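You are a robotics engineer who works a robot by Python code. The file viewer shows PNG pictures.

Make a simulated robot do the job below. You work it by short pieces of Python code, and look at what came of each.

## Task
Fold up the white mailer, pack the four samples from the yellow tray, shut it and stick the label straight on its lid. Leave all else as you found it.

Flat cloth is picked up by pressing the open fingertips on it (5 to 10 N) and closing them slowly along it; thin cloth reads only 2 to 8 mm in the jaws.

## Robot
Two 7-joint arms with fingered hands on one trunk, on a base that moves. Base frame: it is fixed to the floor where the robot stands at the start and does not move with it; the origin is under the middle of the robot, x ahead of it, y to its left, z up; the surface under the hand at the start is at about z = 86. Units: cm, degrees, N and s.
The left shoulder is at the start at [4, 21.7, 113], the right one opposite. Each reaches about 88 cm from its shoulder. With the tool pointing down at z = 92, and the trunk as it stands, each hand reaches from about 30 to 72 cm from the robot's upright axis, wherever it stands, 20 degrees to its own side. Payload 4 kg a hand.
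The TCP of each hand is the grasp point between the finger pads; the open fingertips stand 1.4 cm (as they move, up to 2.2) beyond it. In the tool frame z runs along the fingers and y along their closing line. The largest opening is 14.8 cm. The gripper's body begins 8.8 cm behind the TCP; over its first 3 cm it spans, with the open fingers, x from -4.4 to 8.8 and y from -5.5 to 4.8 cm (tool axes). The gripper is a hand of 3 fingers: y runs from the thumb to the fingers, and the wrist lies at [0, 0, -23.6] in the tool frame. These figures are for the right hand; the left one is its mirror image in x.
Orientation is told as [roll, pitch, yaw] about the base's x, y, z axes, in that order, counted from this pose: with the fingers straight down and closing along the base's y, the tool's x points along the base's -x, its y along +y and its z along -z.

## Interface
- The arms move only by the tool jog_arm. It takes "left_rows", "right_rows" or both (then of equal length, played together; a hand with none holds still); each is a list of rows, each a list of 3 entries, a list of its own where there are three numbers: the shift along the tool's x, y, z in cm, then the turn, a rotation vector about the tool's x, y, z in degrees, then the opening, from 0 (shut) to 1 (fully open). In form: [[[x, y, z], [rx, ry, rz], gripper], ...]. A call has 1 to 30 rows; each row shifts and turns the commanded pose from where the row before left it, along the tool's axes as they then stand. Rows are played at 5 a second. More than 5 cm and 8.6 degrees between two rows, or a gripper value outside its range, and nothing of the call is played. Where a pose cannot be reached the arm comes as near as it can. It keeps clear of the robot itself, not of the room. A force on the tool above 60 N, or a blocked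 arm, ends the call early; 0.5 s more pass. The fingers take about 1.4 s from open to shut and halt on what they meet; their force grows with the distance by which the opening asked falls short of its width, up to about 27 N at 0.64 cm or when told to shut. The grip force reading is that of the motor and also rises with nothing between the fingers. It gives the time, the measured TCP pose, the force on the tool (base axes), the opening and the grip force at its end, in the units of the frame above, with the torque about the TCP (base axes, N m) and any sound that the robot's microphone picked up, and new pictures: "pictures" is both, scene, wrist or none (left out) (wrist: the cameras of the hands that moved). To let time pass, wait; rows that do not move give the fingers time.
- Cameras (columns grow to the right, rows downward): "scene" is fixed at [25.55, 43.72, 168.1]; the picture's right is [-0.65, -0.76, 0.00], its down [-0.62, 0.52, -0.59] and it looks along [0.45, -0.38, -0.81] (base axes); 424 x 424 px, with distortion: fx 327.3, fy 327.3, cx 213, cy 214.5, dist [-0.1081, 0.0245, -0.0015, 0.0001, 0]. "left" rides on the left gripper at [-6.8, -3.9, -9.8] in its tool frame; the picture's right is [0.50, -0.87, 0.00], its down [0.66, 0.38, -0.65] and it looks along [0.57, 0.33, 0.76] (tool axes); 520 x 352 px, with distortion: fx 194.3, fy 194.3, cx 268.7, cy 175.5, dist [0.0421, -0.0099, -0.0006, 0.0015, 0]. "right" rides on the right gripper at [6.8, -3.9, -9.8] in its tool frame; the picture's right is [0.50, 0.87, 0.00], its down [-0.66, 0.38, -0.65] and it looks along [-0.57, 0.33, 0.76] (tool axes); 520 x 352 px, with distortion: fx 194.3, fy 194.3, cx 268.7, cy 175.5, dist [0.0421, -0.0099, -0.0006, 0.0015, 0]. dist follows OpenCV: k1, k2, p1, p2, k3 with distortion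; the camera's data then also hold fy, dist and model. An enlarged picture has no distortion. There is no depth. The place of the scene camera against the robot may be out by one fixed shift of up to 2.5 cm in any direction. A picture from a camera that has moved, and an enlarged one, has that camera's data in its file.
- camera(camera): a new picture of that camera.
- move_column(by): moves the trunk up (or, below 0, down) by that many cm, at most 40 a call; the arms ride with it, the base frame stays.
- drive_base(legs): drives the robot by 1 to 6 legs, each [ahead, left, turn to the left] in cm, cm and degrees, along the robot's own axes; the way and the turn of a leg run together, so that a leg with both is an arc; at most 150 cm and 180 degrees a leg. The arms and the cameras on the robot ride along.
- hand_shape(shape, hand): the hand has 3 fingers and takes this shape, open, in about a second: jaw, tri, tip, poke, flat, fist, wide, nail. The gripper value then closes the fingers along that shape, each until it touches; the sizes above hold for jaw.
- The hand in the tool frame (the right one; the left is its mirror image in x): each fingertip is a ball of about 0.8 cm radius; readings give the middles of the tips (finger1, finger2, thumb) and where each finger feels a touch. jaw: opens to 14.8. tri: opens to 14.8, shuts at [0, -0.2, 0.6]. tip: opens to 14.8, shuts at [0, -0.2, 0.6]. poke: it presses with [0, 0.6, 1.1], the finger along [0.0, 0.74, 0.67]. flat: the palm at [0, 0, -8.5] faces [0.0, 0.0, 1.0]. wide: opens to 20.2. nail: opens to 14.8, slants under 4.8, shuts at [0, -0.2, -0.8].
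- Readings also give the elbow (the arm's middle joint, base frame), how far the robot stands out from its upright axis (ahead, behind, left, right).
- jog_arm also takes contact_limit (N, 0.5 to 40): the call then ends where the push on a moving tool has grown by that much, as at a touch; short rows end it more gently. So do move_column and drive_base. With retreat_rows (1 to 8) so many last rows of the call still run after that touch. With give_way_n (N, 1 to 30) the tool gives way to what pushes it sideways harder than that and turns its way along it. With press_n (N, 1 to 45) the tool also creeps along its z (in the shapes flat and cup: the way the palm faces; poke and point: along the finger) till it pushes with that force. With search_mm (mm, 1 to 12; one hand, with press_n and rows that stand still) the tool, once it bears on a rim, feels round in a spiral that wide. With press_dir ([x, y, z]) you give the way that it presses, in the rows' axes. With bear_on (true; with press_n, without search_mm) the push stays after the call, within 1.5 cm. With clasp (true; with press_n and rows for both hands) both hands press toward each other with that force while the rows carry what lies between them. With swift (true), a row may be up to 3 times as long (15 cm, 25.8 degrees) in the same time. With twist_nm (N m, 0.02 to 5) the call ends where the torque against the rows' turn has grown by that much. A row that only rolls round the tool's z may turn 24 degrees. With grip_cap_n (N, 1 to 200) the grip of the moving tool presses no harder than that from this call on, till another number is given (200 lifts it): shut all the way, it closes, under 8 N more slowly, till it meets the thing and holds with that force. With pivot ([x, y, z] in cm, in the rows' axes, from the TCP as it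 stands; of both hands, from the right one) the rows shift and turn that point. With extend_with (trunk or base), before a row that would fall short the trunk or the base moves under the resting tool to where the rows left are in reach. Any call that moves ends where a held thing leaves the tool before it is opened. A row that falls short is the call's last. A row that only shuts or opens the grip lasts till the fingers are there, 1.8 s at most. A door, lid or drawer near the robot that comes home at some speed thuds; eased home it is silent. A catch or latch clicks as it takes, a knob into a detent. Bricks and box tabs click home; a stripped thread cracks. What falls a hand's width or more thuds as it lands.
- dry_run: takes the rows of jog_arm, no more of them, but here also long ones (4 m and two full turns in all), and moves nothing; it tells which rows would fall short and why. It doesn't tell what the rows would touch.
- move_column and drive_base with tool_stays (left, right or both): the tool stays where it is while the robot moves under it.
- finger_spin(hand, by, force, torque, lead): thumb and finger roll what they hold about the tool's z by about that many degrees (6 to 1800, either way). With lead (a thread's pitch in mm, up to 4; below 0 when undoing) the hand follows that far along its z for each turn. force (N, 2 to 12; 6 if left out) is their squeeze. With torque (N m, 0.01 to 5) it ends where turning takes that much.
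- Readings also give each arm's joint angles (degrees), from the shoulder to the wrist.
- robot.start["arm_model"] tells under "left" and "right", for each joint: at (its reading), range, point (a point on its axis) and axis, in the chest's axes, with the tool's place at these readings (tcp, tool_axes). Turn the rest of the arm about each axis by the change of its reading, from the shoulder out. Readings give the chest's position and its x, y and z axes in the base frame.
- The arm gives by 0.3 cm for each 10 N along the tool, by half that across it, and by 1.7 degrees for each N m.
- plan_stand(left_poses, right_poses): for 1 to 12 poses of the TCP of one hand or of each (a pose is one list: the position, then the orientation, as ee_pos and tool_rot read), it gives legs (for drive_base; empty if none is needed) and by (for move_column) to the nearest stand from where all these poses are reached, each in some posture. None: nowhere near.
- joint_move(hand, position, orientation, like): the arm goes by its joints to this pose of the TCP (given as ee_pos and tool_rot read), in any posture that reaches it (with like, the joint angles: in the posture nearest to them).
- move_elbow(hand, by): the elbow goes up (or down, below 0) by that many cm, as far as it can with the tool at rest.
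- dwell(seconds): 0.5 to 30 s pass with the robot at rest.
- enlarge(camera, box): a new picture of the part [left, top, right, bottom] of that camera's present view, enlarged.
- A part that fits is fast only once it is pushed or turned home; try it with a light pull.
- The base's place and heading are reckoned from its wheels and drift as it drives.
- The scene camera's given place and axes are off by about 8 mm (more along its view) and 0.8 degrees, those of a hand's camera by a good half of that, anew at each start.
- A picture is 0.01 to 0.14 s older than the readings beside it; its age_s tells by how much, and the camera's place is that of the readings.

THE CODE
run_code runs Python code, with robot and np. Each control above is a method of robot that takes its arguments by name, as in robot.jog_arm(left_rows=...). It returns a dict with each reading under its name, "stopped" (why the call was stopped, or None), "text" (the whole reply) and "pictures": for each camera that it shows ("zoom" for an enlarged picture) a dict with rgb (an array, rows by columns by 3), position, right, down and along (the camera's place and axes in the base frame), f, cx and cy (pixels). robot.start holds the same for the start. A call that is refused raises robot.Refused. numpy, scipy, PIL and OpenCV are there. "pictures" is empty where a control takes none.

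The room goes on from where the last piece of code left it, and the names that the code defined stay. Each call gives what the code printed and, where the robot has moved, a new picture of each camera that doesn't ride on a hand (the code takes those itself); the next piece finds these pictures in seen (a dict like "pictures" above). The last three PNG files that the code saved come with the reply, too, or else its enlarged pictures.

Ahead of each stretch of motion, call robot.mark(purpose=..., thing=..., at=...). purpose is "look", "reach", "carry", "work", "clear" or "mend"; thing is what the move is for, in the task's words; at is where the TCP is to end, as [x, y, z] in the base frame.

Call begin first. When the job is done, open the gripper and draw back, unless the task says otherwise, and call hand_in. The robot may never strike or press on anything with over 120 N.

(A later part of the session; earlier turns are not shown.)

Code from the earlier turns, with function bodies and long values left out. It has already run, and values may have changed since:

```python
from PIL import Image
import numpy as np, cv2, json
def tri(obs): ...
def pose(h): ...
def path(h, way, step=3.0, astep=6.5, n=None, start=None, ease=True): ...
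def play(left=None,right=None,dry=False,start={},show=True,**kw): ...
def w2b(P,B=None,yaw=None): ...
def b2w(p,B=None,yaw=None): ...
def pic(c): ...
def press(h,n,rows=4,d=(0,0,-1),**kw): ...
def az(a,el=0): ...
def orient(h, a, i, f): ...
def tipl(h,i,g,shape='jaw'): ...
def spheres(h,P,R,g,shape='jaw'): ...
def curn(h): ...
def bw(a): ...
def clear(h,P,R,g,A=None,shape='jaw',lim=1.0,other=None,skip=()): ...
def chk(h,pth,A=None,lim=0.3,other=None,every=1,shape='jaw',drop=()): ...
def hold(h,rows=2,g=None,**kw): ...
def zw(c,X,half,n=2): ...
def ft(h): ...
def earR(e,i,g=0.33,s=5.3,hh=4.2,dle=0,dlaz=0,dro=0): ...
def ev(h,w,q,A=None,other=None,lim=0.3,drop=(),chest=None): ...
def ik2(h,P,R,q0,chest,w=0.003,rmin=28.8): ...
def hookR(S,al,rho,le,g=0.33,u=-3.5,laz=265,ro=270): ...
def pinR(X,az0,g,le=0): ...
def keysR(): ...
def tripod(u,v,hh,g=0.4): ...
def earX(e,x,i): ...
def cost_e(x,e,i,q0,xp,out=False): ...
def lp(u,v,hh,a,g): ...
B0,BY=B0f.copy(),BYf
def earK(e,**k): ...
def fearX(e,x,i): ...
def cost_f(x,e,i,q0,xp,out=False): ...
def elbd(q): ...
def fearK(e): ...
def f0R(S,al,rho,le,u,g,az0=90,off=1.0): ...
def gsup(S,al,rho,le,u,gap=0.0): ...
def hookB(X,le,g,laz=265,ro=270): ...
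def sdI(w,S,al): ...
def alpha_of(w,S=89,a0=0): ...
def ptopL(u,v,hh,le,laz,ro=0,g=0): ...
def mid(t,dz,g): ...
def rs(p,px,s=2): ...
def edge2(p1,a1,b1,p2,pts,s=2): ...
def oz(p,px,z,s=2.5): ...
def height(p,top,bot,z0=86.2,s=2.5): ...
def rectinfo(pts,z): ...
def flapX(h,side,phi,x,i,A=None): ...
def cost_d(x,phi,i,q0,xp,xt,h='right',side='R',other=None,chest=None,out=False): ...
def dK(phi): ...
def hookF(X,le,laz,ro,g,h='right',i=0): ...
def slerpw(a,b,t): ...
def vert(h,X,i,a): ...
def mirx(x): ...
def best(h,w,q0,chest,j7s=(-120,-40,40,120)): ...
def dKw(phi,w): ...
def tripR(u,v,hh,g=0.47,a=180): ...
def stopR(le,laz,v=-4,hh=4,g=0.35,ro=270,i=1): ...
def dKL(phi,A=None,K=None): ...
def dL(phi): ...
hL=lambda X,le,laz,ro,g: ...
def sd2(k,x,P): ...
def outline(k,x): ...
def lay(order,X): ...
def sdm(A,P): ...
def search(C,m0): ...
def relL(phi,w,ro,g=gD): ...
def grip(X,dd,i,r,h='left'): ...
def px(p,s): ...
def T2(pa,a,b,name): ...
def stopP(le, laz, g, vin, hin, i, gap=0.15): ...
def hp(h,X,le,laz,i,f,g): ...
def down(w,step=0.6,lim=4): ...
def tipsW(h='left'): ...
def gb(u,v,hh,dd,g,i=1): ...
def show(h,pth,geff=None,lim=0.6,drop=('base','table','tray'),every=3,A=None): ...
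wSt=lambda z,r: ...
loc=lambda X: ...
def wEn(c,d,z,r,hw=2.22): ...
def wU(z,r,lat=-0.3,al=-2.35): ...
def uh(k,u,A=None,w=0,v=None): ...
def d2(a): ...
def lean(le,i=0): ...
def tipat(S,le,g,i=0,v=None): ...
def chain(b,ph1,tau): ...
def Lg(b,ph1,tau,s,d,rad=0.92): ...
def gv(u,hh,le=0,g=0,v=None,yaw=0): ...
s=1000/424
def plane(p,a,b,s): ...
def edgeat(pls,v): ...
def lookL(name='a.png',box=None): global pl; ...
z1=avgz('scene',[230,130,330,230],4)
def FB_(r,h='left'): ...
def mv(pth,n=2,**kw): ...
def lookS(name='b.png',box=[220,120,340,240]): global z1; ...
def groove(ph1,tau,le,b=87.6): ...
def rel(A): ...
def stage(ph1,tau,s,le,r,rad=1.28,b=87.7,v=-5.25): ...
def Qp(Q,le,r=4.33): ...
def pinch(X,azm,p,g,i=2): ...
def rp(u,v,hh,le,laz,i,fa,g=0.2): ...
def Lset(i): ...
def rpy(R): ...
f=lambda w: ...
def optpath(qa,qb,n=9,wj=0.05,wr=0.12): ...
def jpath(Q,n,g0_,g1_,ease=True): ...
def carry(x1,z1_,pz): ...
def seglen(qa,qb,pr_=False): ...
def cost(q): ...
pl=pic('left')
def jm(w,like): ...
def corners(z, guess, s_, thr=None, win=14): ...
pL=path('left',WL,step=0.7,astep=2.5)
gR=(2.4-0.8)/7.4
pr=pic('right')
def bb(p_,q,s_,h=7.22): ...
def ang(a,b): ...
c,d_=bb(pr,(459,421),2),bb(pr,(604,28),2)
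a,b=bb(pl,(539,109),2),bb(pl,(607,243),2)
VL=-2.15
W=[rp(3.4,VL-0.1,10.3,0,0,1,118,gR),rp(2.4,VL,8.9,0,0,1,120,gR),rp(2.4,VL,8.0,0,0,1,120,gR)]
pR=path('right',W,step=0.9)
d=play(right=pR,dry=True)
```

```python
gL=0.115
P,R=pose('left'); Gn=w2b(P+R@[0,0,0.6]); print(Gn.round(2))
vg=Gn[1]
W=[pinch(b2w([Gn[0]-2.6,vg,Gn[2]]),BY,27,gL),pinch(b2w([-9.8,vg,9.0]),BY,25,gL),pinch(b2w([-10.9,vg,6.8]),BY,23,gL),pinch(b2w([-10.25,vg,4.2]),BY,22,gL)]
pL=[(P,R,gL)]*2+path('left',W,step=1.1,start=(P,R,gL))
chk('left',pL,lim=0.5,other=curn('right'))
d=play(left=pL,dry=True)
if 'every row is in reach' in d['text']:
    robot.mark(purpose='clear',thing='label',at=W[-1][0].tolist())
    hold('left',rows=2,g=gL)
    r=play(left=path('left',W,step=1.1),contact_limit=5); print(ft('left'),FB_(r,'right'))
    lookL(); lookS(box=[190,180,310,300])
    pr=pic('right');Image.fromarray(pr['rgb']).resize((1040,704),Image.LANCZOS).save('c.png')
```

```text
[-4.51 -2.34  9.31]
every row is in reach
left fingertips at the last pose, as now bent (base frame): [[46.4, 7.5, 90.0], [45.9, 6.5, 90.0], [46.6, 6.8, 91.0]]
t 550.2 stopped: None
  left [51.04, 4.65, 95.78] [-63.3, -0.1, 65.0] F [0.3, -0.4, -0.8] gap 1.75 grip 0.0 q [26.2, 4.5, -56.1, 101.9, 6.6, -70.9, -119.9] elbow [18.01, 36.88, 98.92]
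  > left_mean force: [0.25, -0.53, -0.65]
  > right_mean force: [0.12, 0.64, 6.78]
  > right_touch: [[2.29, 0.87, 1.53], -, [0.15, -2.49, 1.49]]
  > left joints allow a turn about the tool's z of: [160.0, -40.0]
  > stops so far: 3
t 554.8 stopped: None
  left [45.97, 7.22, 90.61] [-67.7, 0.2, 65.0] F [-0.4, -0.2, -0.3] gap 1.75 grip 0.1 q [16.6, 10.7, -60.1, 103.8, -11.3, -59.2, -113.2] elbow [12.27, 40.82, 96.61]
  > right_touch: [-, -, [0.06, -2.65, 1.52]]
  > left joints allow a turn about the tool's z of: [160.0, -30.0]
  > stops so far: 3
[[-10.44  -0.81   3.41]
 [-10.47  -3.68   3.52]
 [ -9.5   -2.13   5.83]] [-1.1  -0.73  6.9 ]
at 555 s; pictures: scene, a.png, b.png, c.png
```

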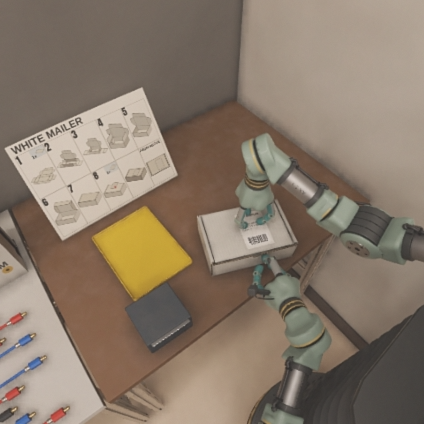

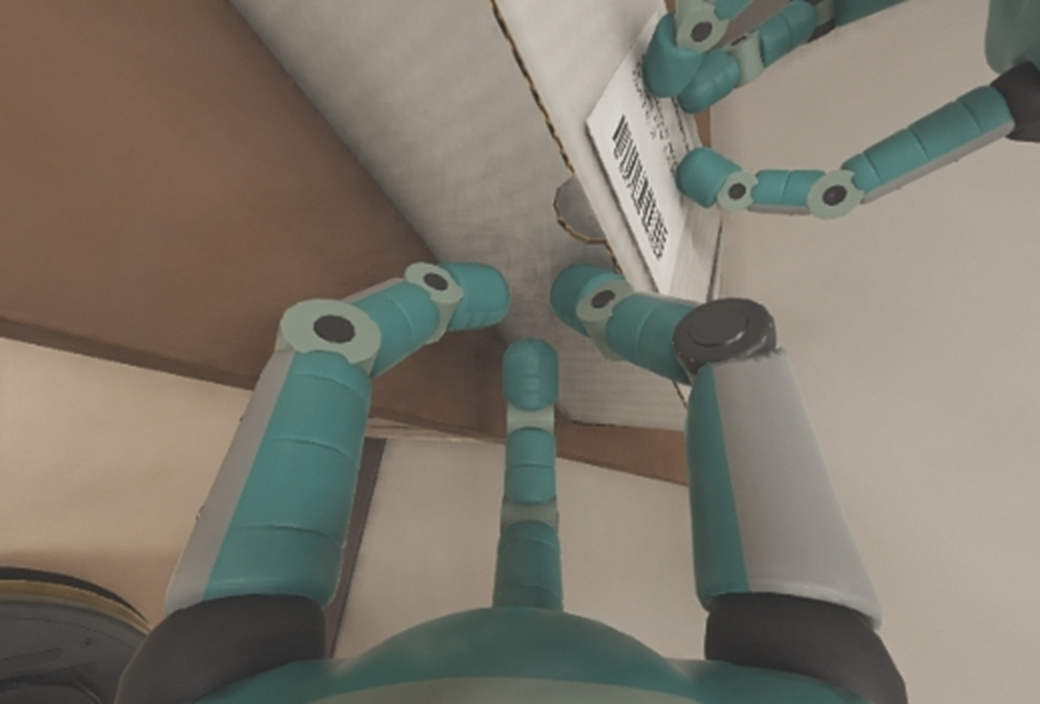

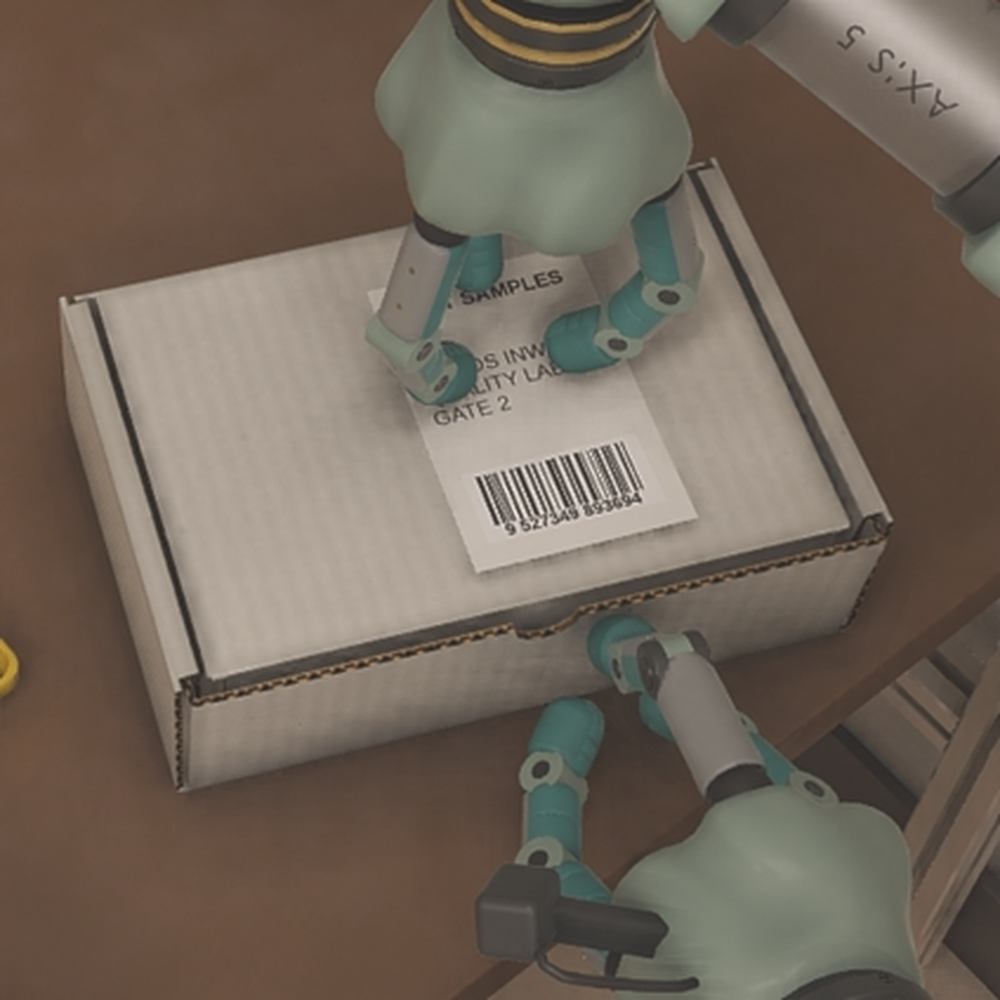

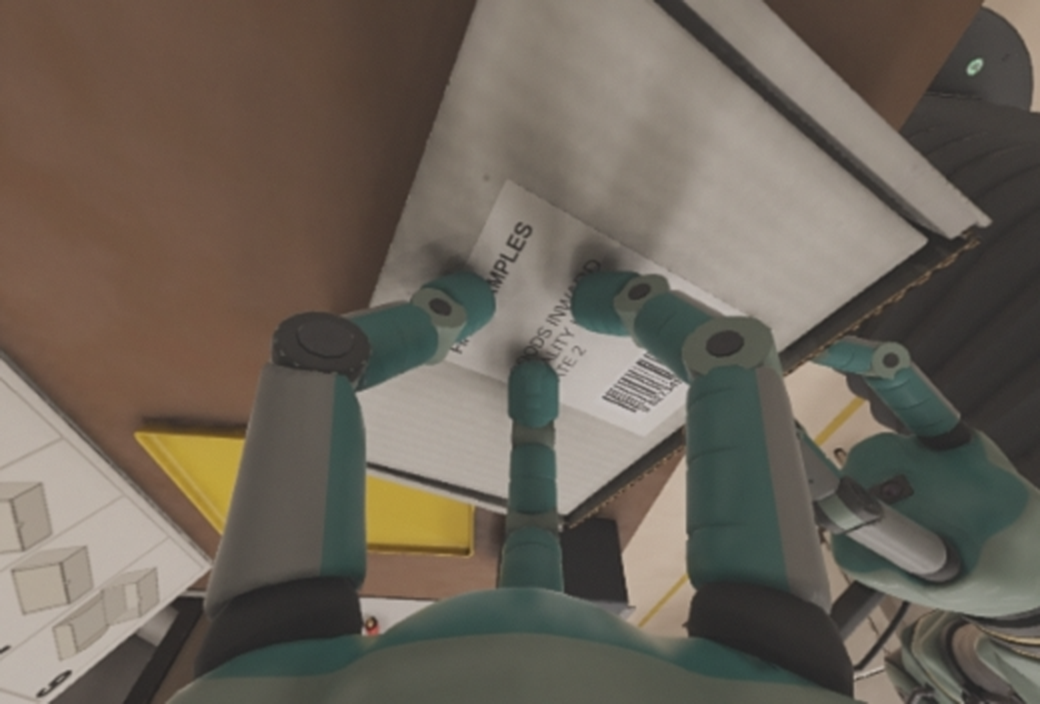

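```python
Pr,Rr=pose('right'); print(ft('right'))
dn=(Rr.T@np.array([0,0,-1.])).round(4).tolist()
robot.mark(purpose='work',thing='label',at=(Pr+bw([-6.0,0,0])).tolist())
pR=path('right',[(Pr+bw([-2.4,-0.05,-0.08]),Rr,gR)],step=0.5)
r=play(right=pR,press_n=9,press_dir=dn); print(ft('right'),FB_(r,'right'),FB_(r,'left'))
lookL(); lookS(box=[190,180,310,300])
pr=pic('right');Image.fromarray(pr['rgb']).resize((1040,704),Image.LANCZOS).save('c.png')
```

```text
[[ 0.95 -3.97  7.94]
 [ 0.89  0.02  8.1 ]
 [ 4.6  -1.98  7.97]]
t 556.6 stopped: None
  right [55.68, 2.91, 94.84] [-0.6, -0.1, 65.0] F [1.8, -1.3, 6.3] gap 3.12 grip 0.0 q [49.5, 0.8, -21.8, 69.1, 134.6, 152.2, -16.3] elbow [30.22, -6.33, 109.76]
  > right_touch: [-, -, [0.12, -2.5, 1.44]]
  > right joints allow a turn about the tool's z of: [210.0, -170.0]
  > stops so far: 3
[[-1.28 -4.02  7.98]
 [-1.34 -0.03  8.13]
 [ 2.16 -2.06  8.03]] [ 2.18 -0.42  6.3 ] [-0.13  0.27  0.8 ]
at 557 s; pictures: scene, a.png, b.png, c.png
```

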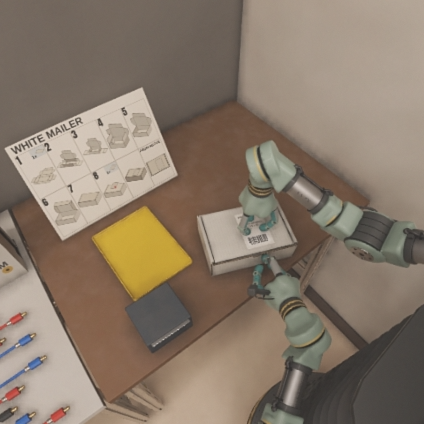

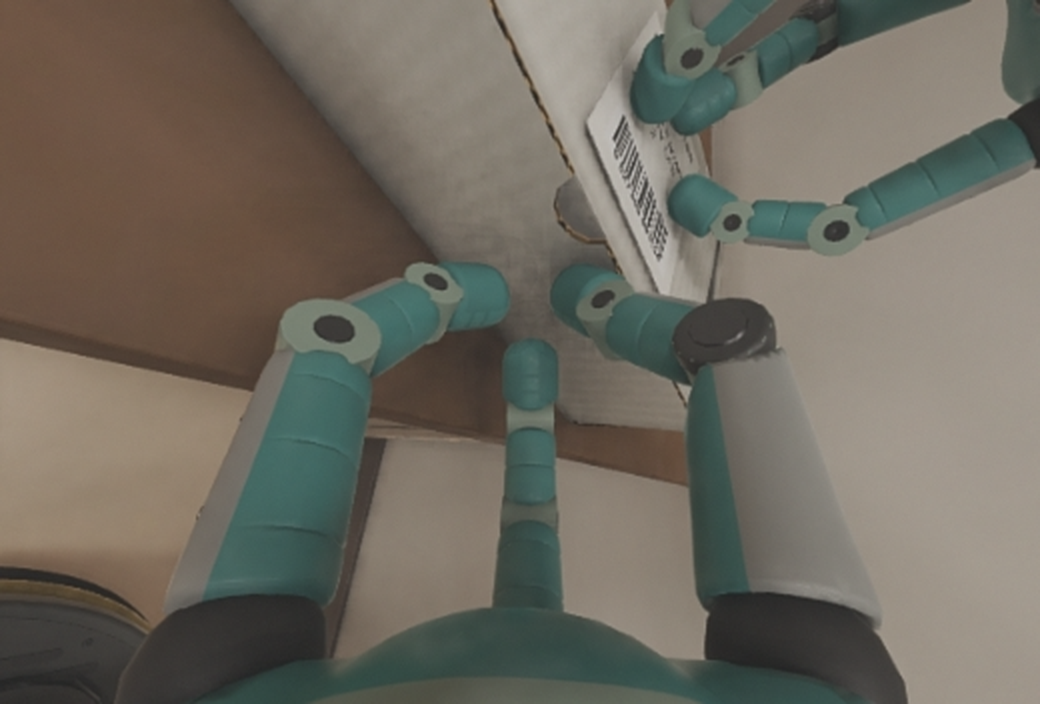

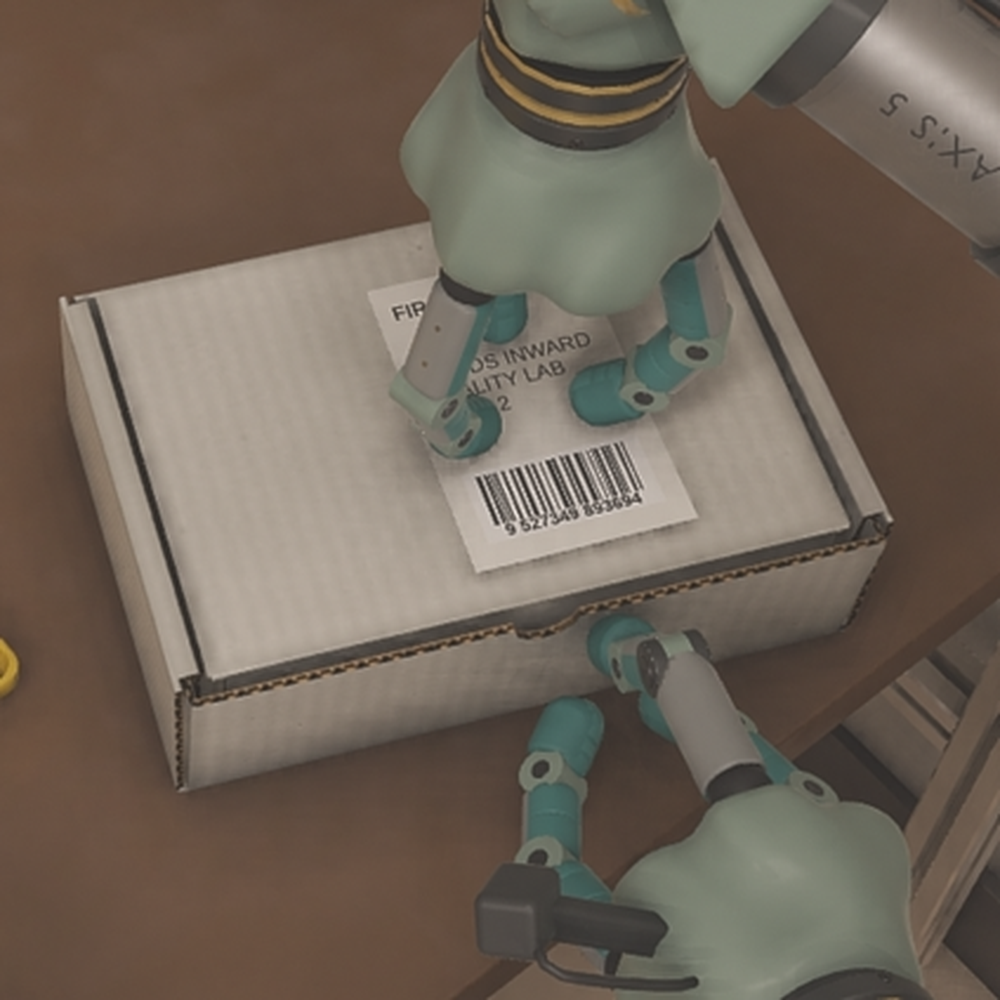

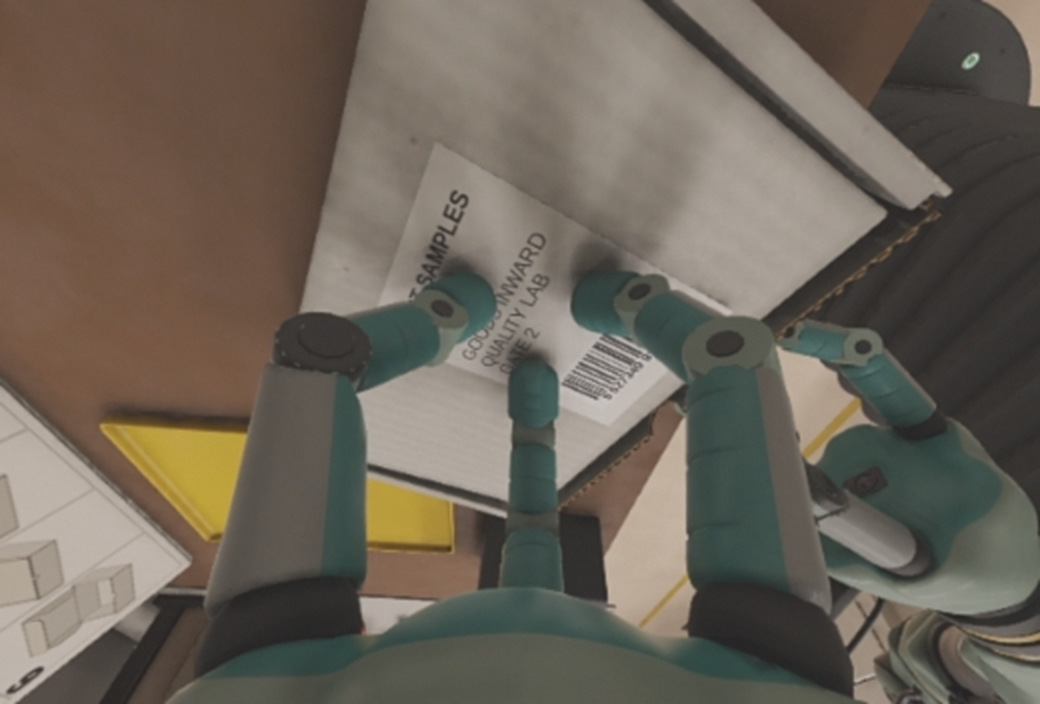

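```python
Pr,Rr=pose('right'); c0=w2b(Pr+Rr@[0,0,0.6]); print(c0.round(2))
W=[rp(-0.9,c0[1]-0.05,c0[2]-0.03,2.4,180,1,120,gR),rp(-3.3,c0[1]-0.1,c0[2]-0.12,2.8,180,1,120,gR),rp(-4.0,c0[1]-0.1,c0[2]-0.1,5,180,1,120,gR)]
pR=path('right',W,step=0.4,astep=1.5); pR=pR+[pR[-1]]*4
d=play(right=pR,dry=True)
if 'every row is in reach' in d['text']:
    r=play(right=pR,press_n=12,press_dir=dn); print(ft('right'),FB_(r,'right'),FB_(r,'left'))
    print([l for l in r['text'].split('\n') if 'sound' in l.lower() or 'click' in l.lower()])
    lookL(); lookS(box=[190,180,310,300])
    pr=pic('right');Image.fromarray(pr['rgb']).resize((1040,704),Image.LANCZOS).save('c.png')
```

```text
[-0.1  -2.03  8.06]
every row is in reach
right fingertips at the last pose, as now bent (base frame): [[50.0, 3.2, 93.6], [51.7, 6.8, 93.6], [54.0, 3.5, 93.9]]
t 560.1 stopped: None
  right [52.01, 4.18, 94.65] [-4.4, 0.0, 65.0] F [3.4, -1.4, 12.8] gap 3.25 grip 0.0 q [44.8, 4.2, -30.0, 83.3, 131.2, 161.2, -14.4] elbow [28.36, -7.6, 106.84]
  > left_mean force: [-0.1, -0.15, 0.02]
  > right_mean force: [3.6, -1.79, 12.91]
  > right_touch: [[1.64, 1.58, 1.56], [-1.69, 1.62, 1.54], -]
  > right joints allow a turn about the tool's z of: [190.0, -180.0]
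  > stops so far: 3
[[-5.1  -4.53  7.75]
 [-5.11 -0.32  7.76]
 [-1.5  -2.34  8.05]] [ 4.02 -0.11 12.91] [-0.03 -0.18  0.02]
[]
at 560 s; pictures: scene, a.png, b.png, c.png
```

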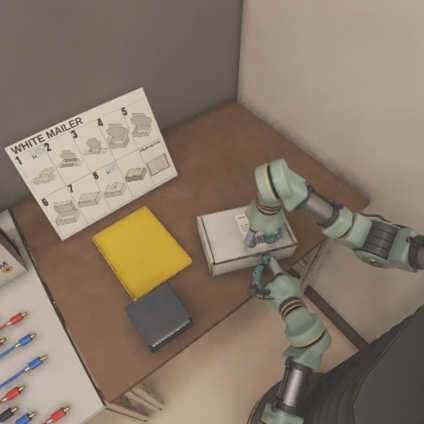

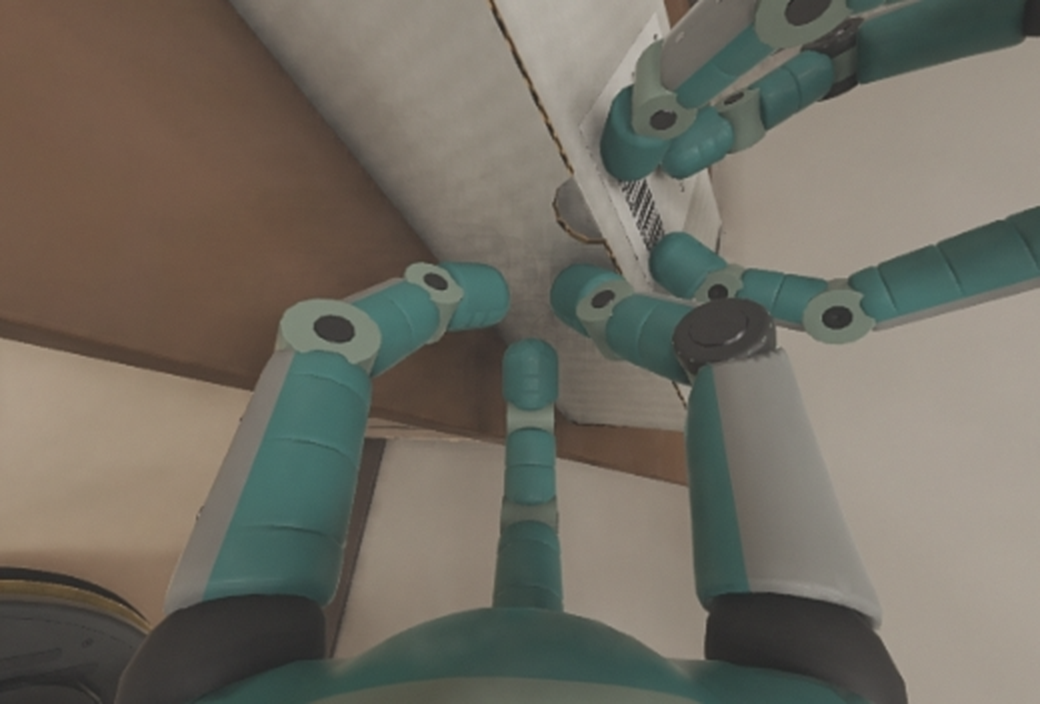

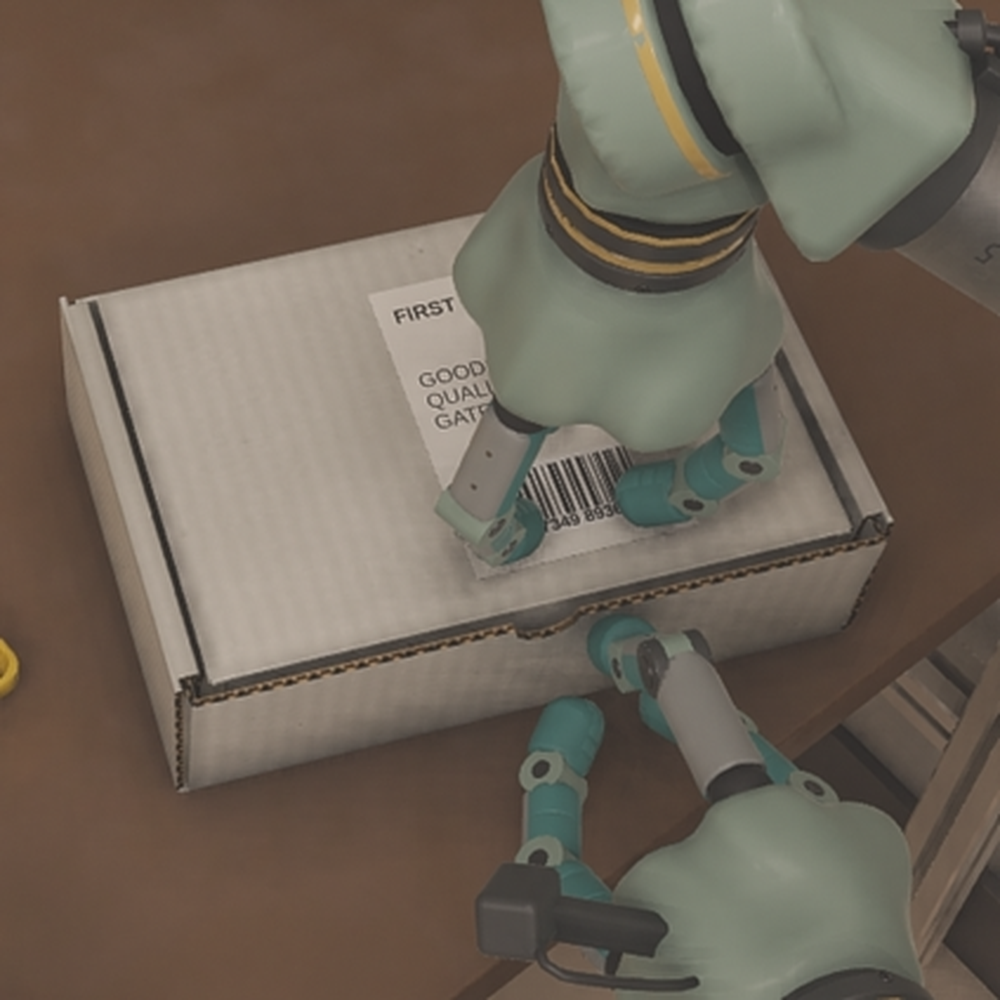

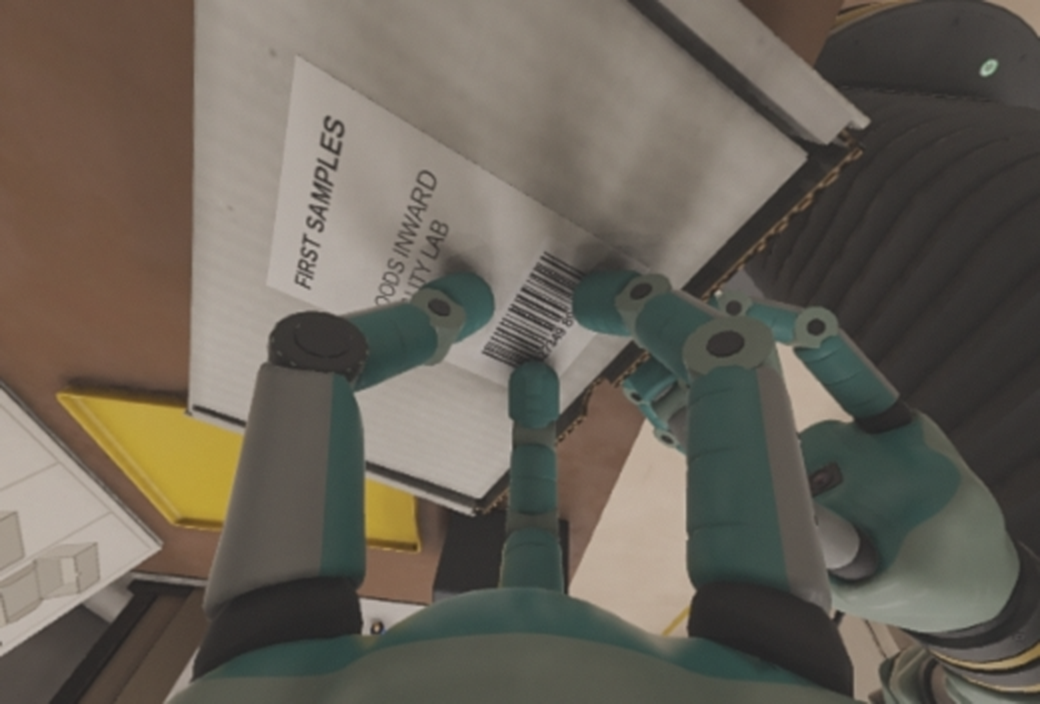

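```python
Pr,Rr=pose('right'); T=ft('right'); vm=-2.25; h0=T[:2,2].mean()
def pairat(u,r_,le=5.6):
    g=(r_-0.8)/7.4; R_=orient('right',bw(az(180,90-le)),1,bw(az(120)))
    m=(R_@tipl('right',0,g)+R_@tipl('right',1,g))/2
    return b2w([u,vm,h0+(u+5.1)*0.045])-m,R_,g
g2=(3.3-0.8)/7.4
w0=pairat(-5.0,3.3); 
pa=path('right',[w0],n=3,ease=False)
pb=path('right',[pairat(4.6,3.3)],step=0.65,start=w0)
pR=pa+pb+[pb[-1]]*2; print(len(pR),[round(w[2],3) for w in pa])
d=play(right=pR,dry=True)
if 'every row is in reach' in d['text']:
    robot.mark(purpose='work',thing='label',at=pR[-1][0].tolist())
    r=play(right=pR,press_n=11,press_dir=(Rr.T@np.array([0,0,-1.])).round(4).tolist()); print(ft('right'),FB_(r,'right'),FB_(r,'left'))
    lookL(); lookS(box=[190,180,310,300])
    pr=pic('right');Image.fromarray(pr['rgb']).resize((1040,704),Image.LANCZOS).save('c.png')
```

```text
24 [np.float64(0.257), np.float64(0.297), np.float64(0.338)]
every row is in reach
right fingertips at the last pose, as now bent (base frame): [[59.2, -1.0, 93.7], [61.0, 2.8, 93.7], [63.3, -0.7, 94.1]]
t 565.1 stopped: None
  right [60.8, 0.52, 95.01] [-5.1, 0.0, 65.1] F [-5.1, 2.3, 12.2] gap 5.1 grip 0.1 q [54.7, -3.9, -10.4, 54.6, 134.9, 132.4, -12.9] elbow [31.81, -4.1, 112.17]
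  > left_mean force: [0.35, 0.02, -0.47]
  > right_mean force: [-4.47, 2.24, 12.25]
  > right_touch: [[2.51, 2.06, 1.51], [-2.58, 2.04, 1.58], -]
  > right joints allow a turn about the tool's z of: [190.0, -170.0]
  > stops so far: 3
[[ 3.86 -5.    8.07]
 [ 3.94  0.89  8.07]
 [ 8.89 -2.09  8.54]] [-5.    0.15 12.25] [ 0.31  0.17 -0.47]
at 565 s; pictures: scene, a.png, b.png, c.png
```

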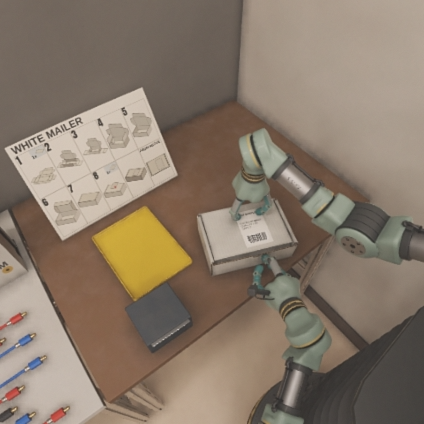

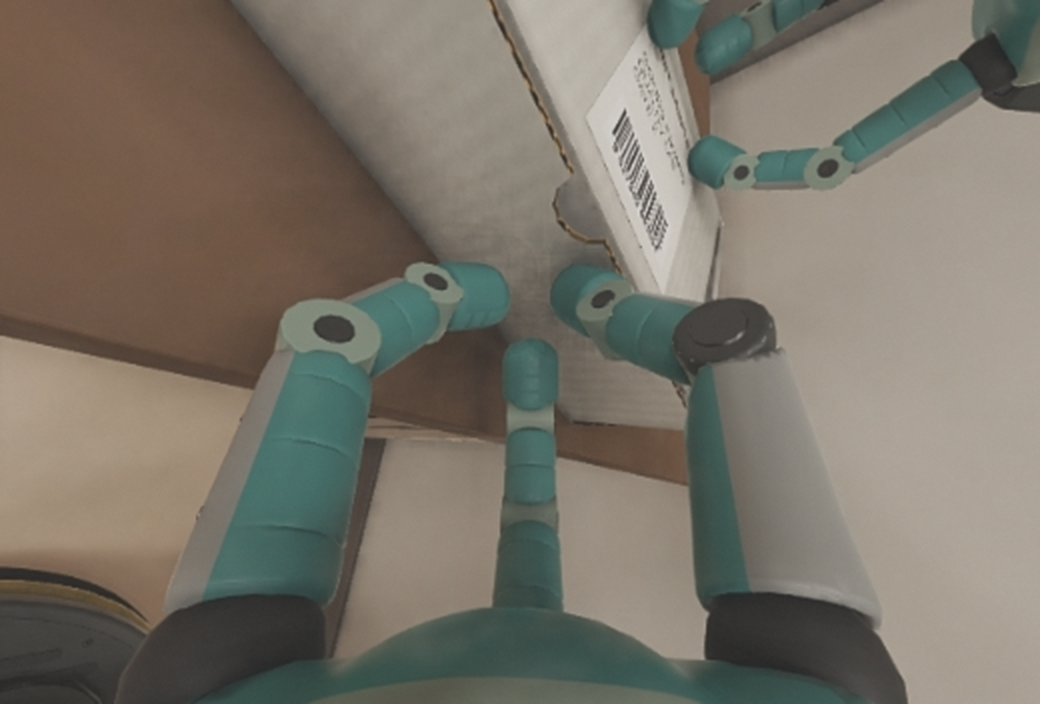

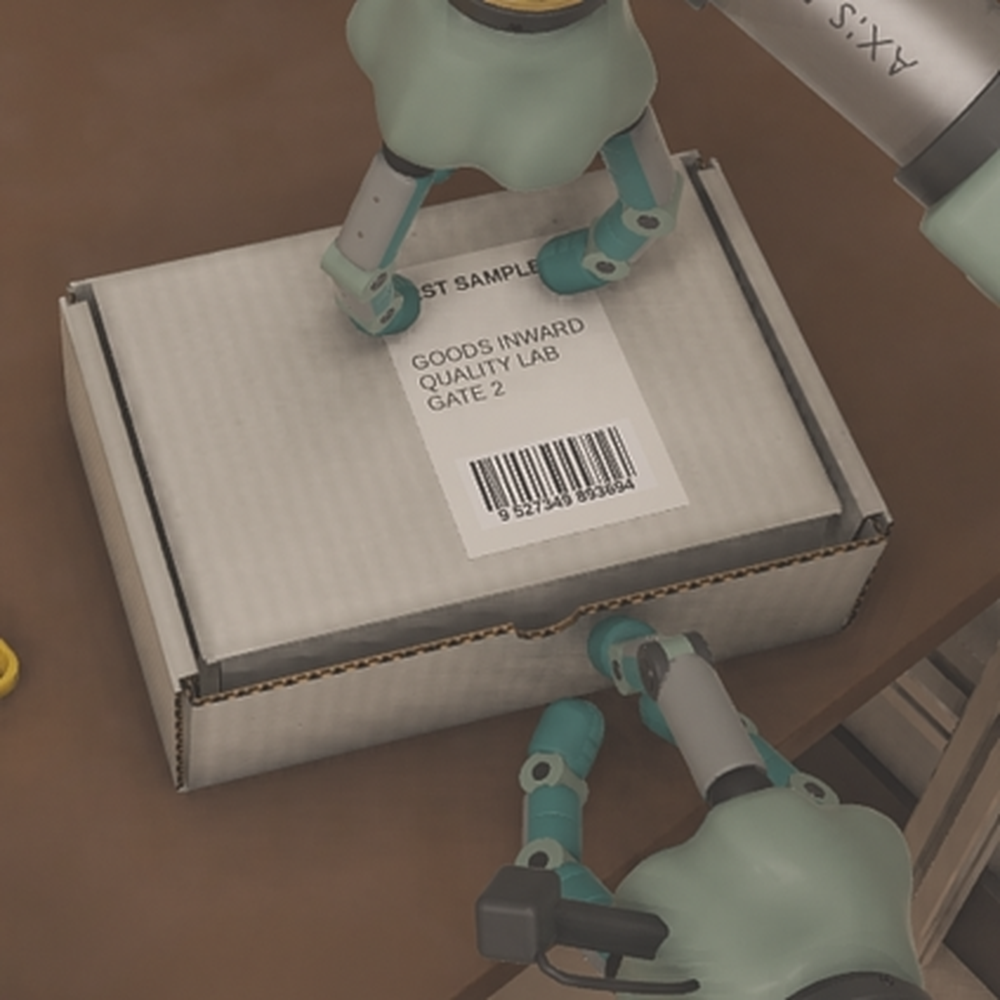

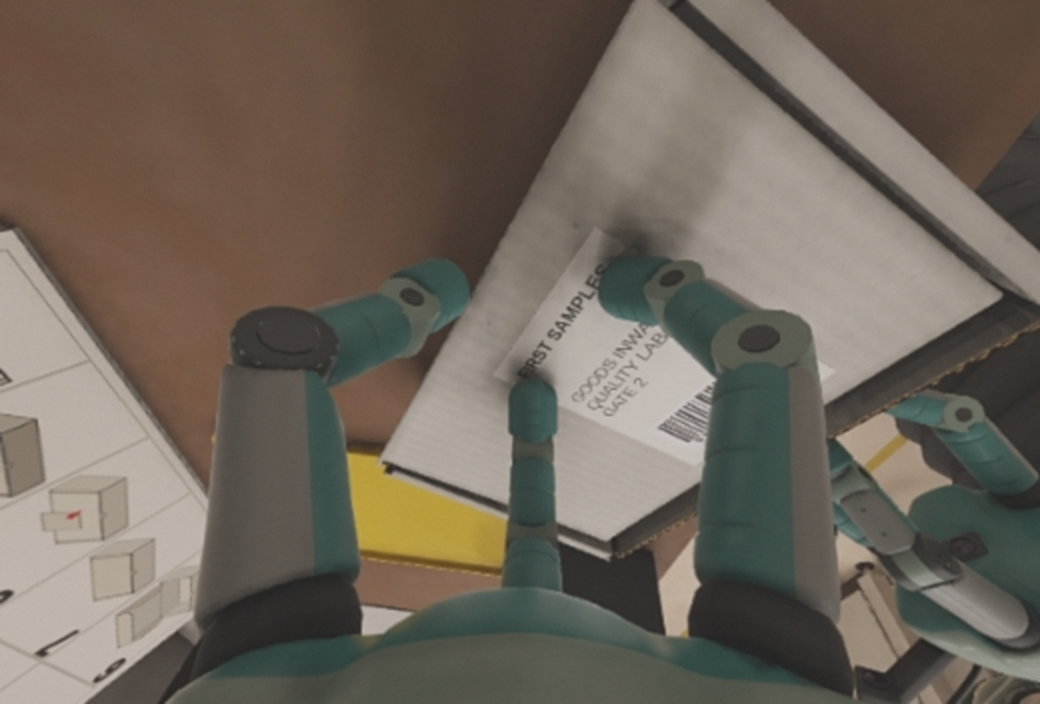

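```python
Pr,Rr=pose('right'); dn=(Rr.T@np.array([0,0,-1.])).round(4).tolist()
w1=(Pr+bw([1.5,0,0.05]),Rr,g2); w2=(Pr+bw([-0.9,0,-0.03]),Rr,g2)
pR=path('right',[w1],step=0.6)+[w1]+path('right',[w2],step=0.6,start=w1)+[w2]*2
robot.mark(purpose='work',thing='label and lid',at=w2[0].tolist())
r=play(right=pR,press_n=12,press_dir=dn); print(ft('right'),FB_(r,'right'),FB_(r,'left'))
lookL(); lookS(box=[190,180,310,300])
```

```text
t 568.4 stopped: None
  right [60.44, 0.73, 94.98] [-5.8, 0.0, 65.2] F [4.4, -1.6, 13.1] gap 5.15 grip 0.1 q [53.2, -3.9, -11.2, 58.1, 133.2, 134.7, -13.8] elbow [31.22, -4.13, 111.67]
  > left_mean force: [-0.32, 0.14, 0.25]
  > right_mean force: [3.96, -1.54, 13.18]
  > right_touch: [[2.42, 2.12, 1.49], [-2.45, 2.14, 1.48], -]
  > right joints allow a turn about the tool's z of: [190.0, -170.0]
  > stops so far: 3
[[ 3.6  -4.74  8.09]
 [ 3.53  0.82  8.12]
 [ 8.47 -2.04  8.55]] [ 4.24  0.27 13.18] [-0.35 -0.01  0.25]
at 568 s; pictures: scene, a.png, b.png
```

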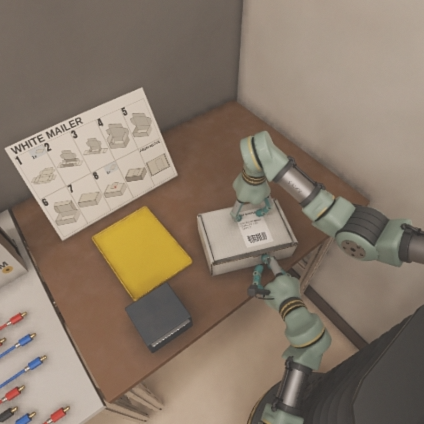

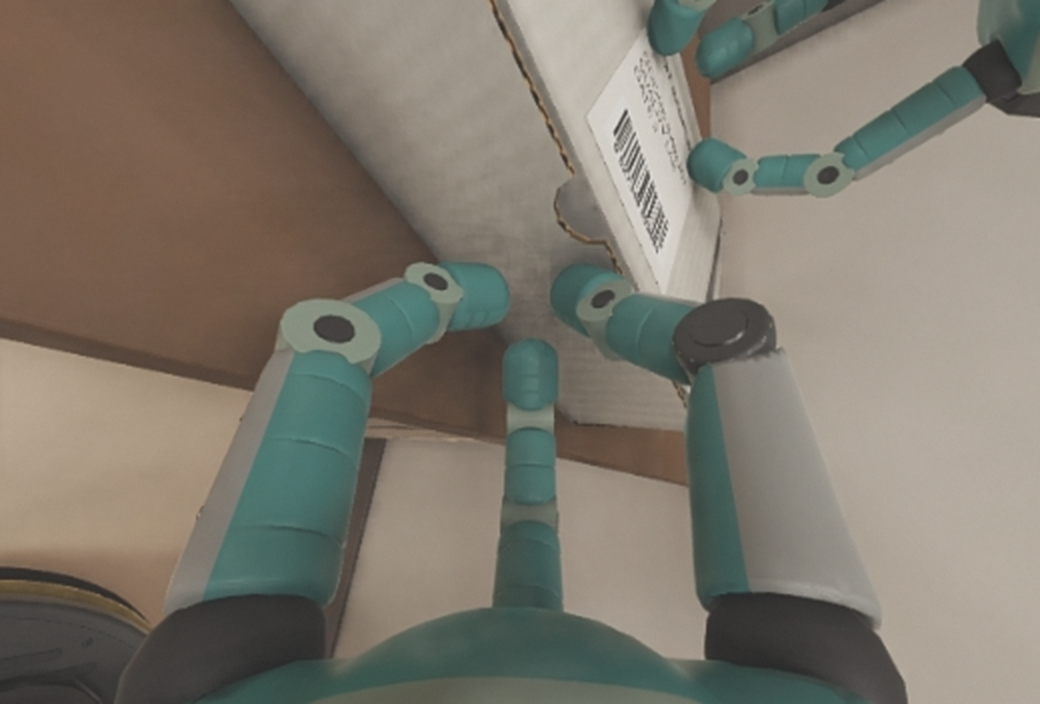

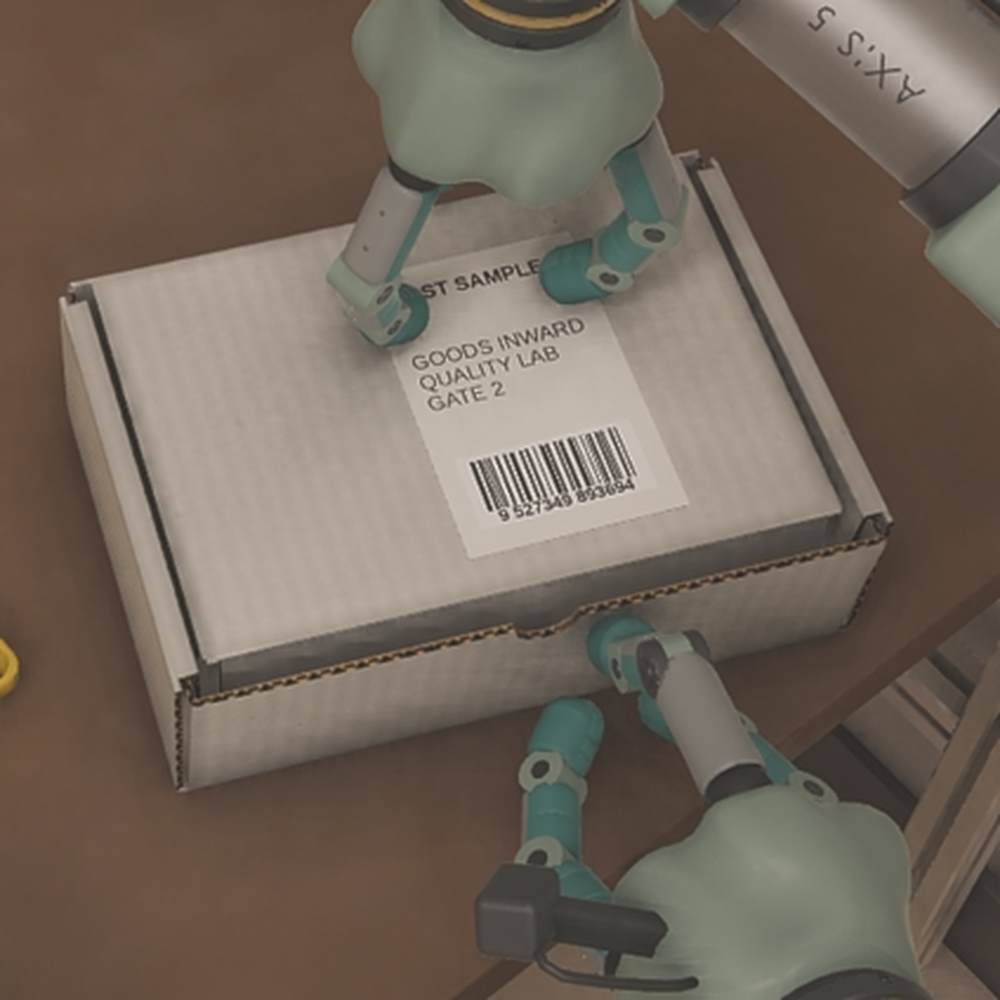

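```python
Pr,Rr=pose('right'); dn=(Rr.T@np.array([0,0,-1.])).round(4).tolist()
w0=(Pr,Rr,g2); w2=(Pr+bw([-1.5,0,-0.03]),Rr,g2)
pR=[w0]*5+path('right',[w2],step=0.35)+[w2]*2
robot.mark(purpose='mend',thing="mailer's lid",at=w2[0].tolist())
r=play(right=pR,press_n=27,press_dir=dn); print(ft('right'),FB_(r,'right'),FB_(r,'left'))
lookL(); lookS(box=[190,180,310,300])
```

```text
t 571.8 stopped: None
  right [59.48, 1.08, 94.96] [-6.1, -0.1, 65.1] F [7.8, -3.5, 26.7] gap 5.02 grip 0.1 q [51.2, -3.4, -12.8, 62.4, 131.7, 138.4, -14.9] elbow [30.56, -3.97, 110.53]
  > left_mean force: [-0.3, 0.05, 0.07]
  > right_mean force: [8.17, -4.19, 26.96]
  > right_touch: [[2.5, 2.02, 1.46], [-2.5, 2.02, 1.45], -]
  > right joints allow a turn about the tool's z of: [180.0, -180.0]
  > stops so far: 3
[[ 2.6  -4.86  7.98]
 [ 2.59  0.72  8.07]
 [ 7.46 -2.13  8.54]] [ 9.17 -0.36 26.96] [-0.29 -0.08  0.07]
at 572 s; pictures: scene, a.png, b.png
```

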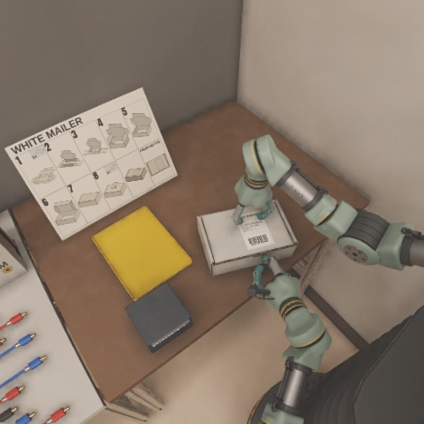

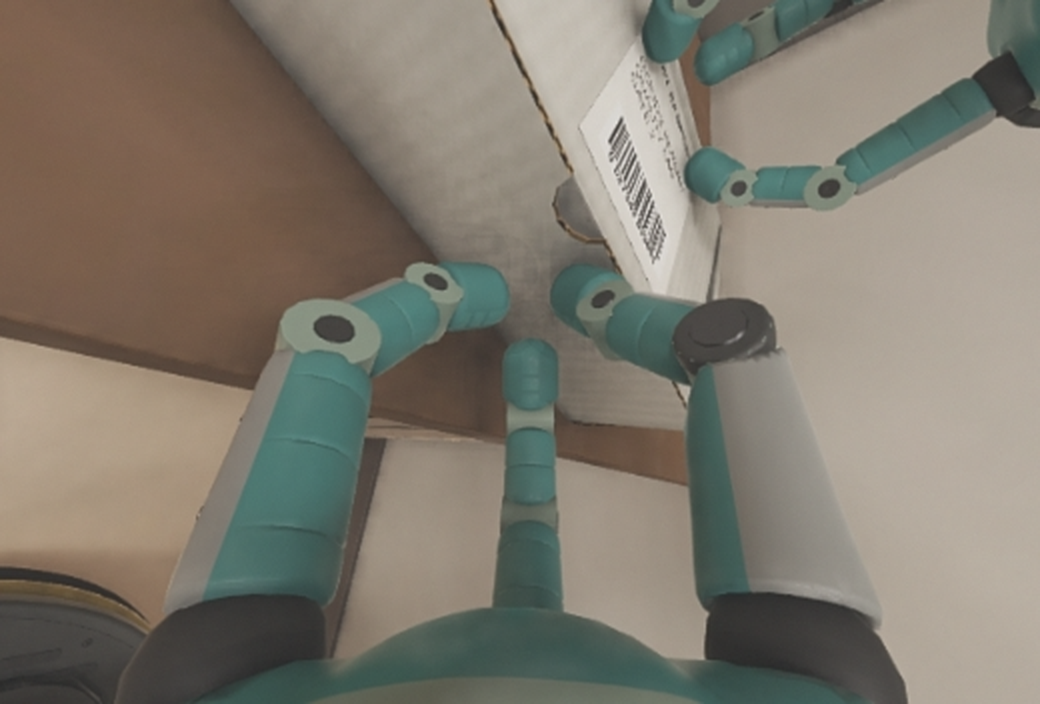

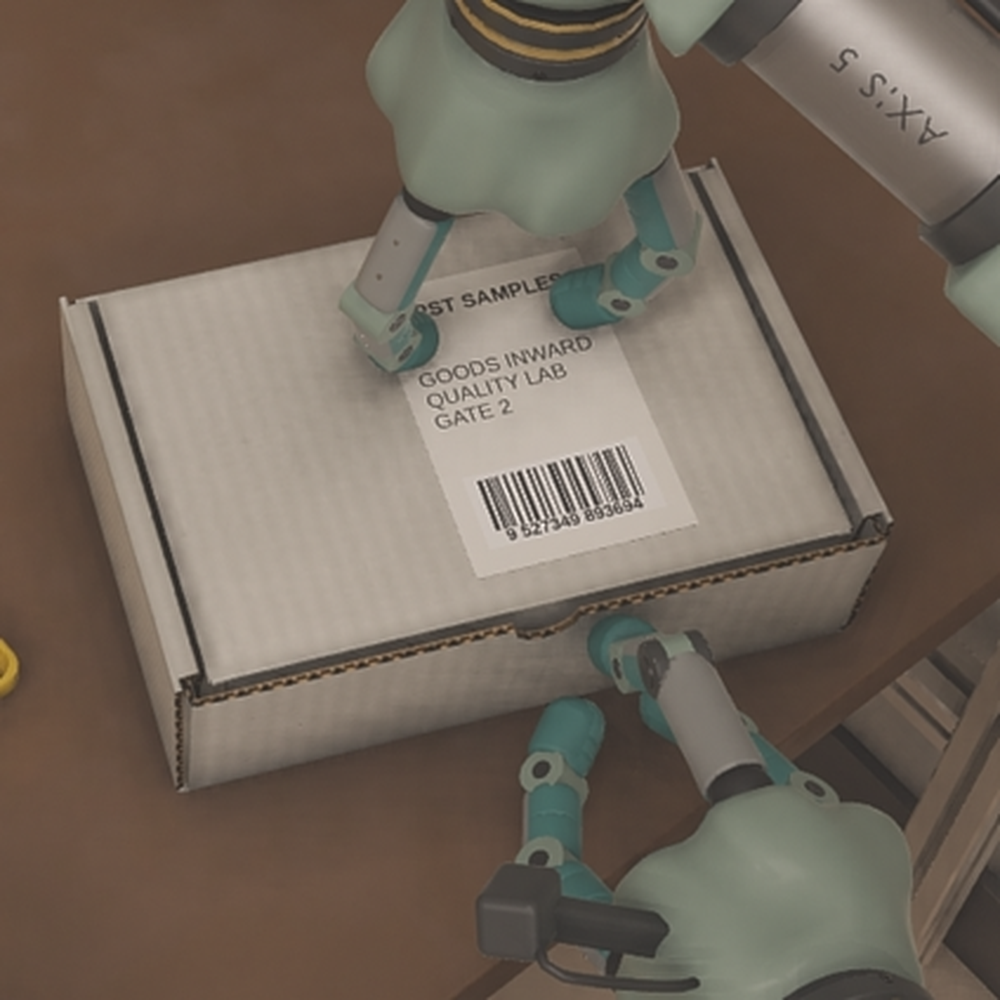

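```python
Pr,Rr=pose('right'); P,R=pose('left')
Wr=[(Pr+[0,0,3.0],Rr,g2),rp(4,-7,16,16,250,1,118,0.6),rp(2,-14,21,32,240,1,112,1.0)]
Wl=[(P+bw([-2.2,0.8,0.8]),R,0.15),pinch([40.5,17,96],-18,20,0.55),pinch([38,26,100],-10,20,1.0)]
pR=path('right',Wr,step=2.0); pL=path('left',Wl,n=len(pR))
chk('left',pL,lim=0.8); chk('right',pR[1:],lim=0.8); print(clear('left',*pL[-1],lim=6,other=spheres('right',*pR[-1])),clear('right',*pR[-1],lim=6))
d=play(left=pL,right=pR,dry=True)
if 'every row is in reach' in d['text']:
    robot.mark(purpose='clear',thing='labelled mailer',at=pR[-1][0].tolist())
    r=play(left=pL,right=pR)
    lookL(); lookS(box=[190,180,310,300])
    pr=pic('right');Image.fromarray(pr['rgb']).resize((1040,704),Image.LANCZOS).save('c.png')
```

```text
{'tip0-label': 5.3} {}
every row is in reach
left fingertips at the last pose, as now bent (base frame): [[38.0, 27.4, 99.2], [37.5, 24.5, 99.2], [38.5, 25.9, 101.6]]
right fingertips at the last pose, as now bent (base frame): [[49.8, -9.9, 104.0], [51.8, -5.5, 106.6], [54.8, -10.2, 106.4]]
t 575.9 stopped: None
  left [37.44, 26.08, 100.11] [-70.0, -0.3, 80.1] F [0.2, -0.8, -0.2] gap 14.75 grip 0.1 q [-1.8, 28.1, -46.1, 142.2, -7.8, -80.5, -110.7] elbow [1.35, 51.56, 97.49]
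  right [51.95, -8.69, 106.3] [-15.1, -28.1, 65.2] F [0.2, 0.3, 0.6] gap 14.77 grip 0.1 q [36.9, 15.6, 2.1, 110.8, 144.2, 162.8, -26.2] elbow [24.32, -17.01, 104.68]
  > left joints allow a turn about the tool's z of: [190.0, -110.0]
  > right joints allow a turn about the tool's z of: [200.0, -160.0]
  > stops so far: 3
at 576 s; pictures: scene, a.png, b.png, c.png
```

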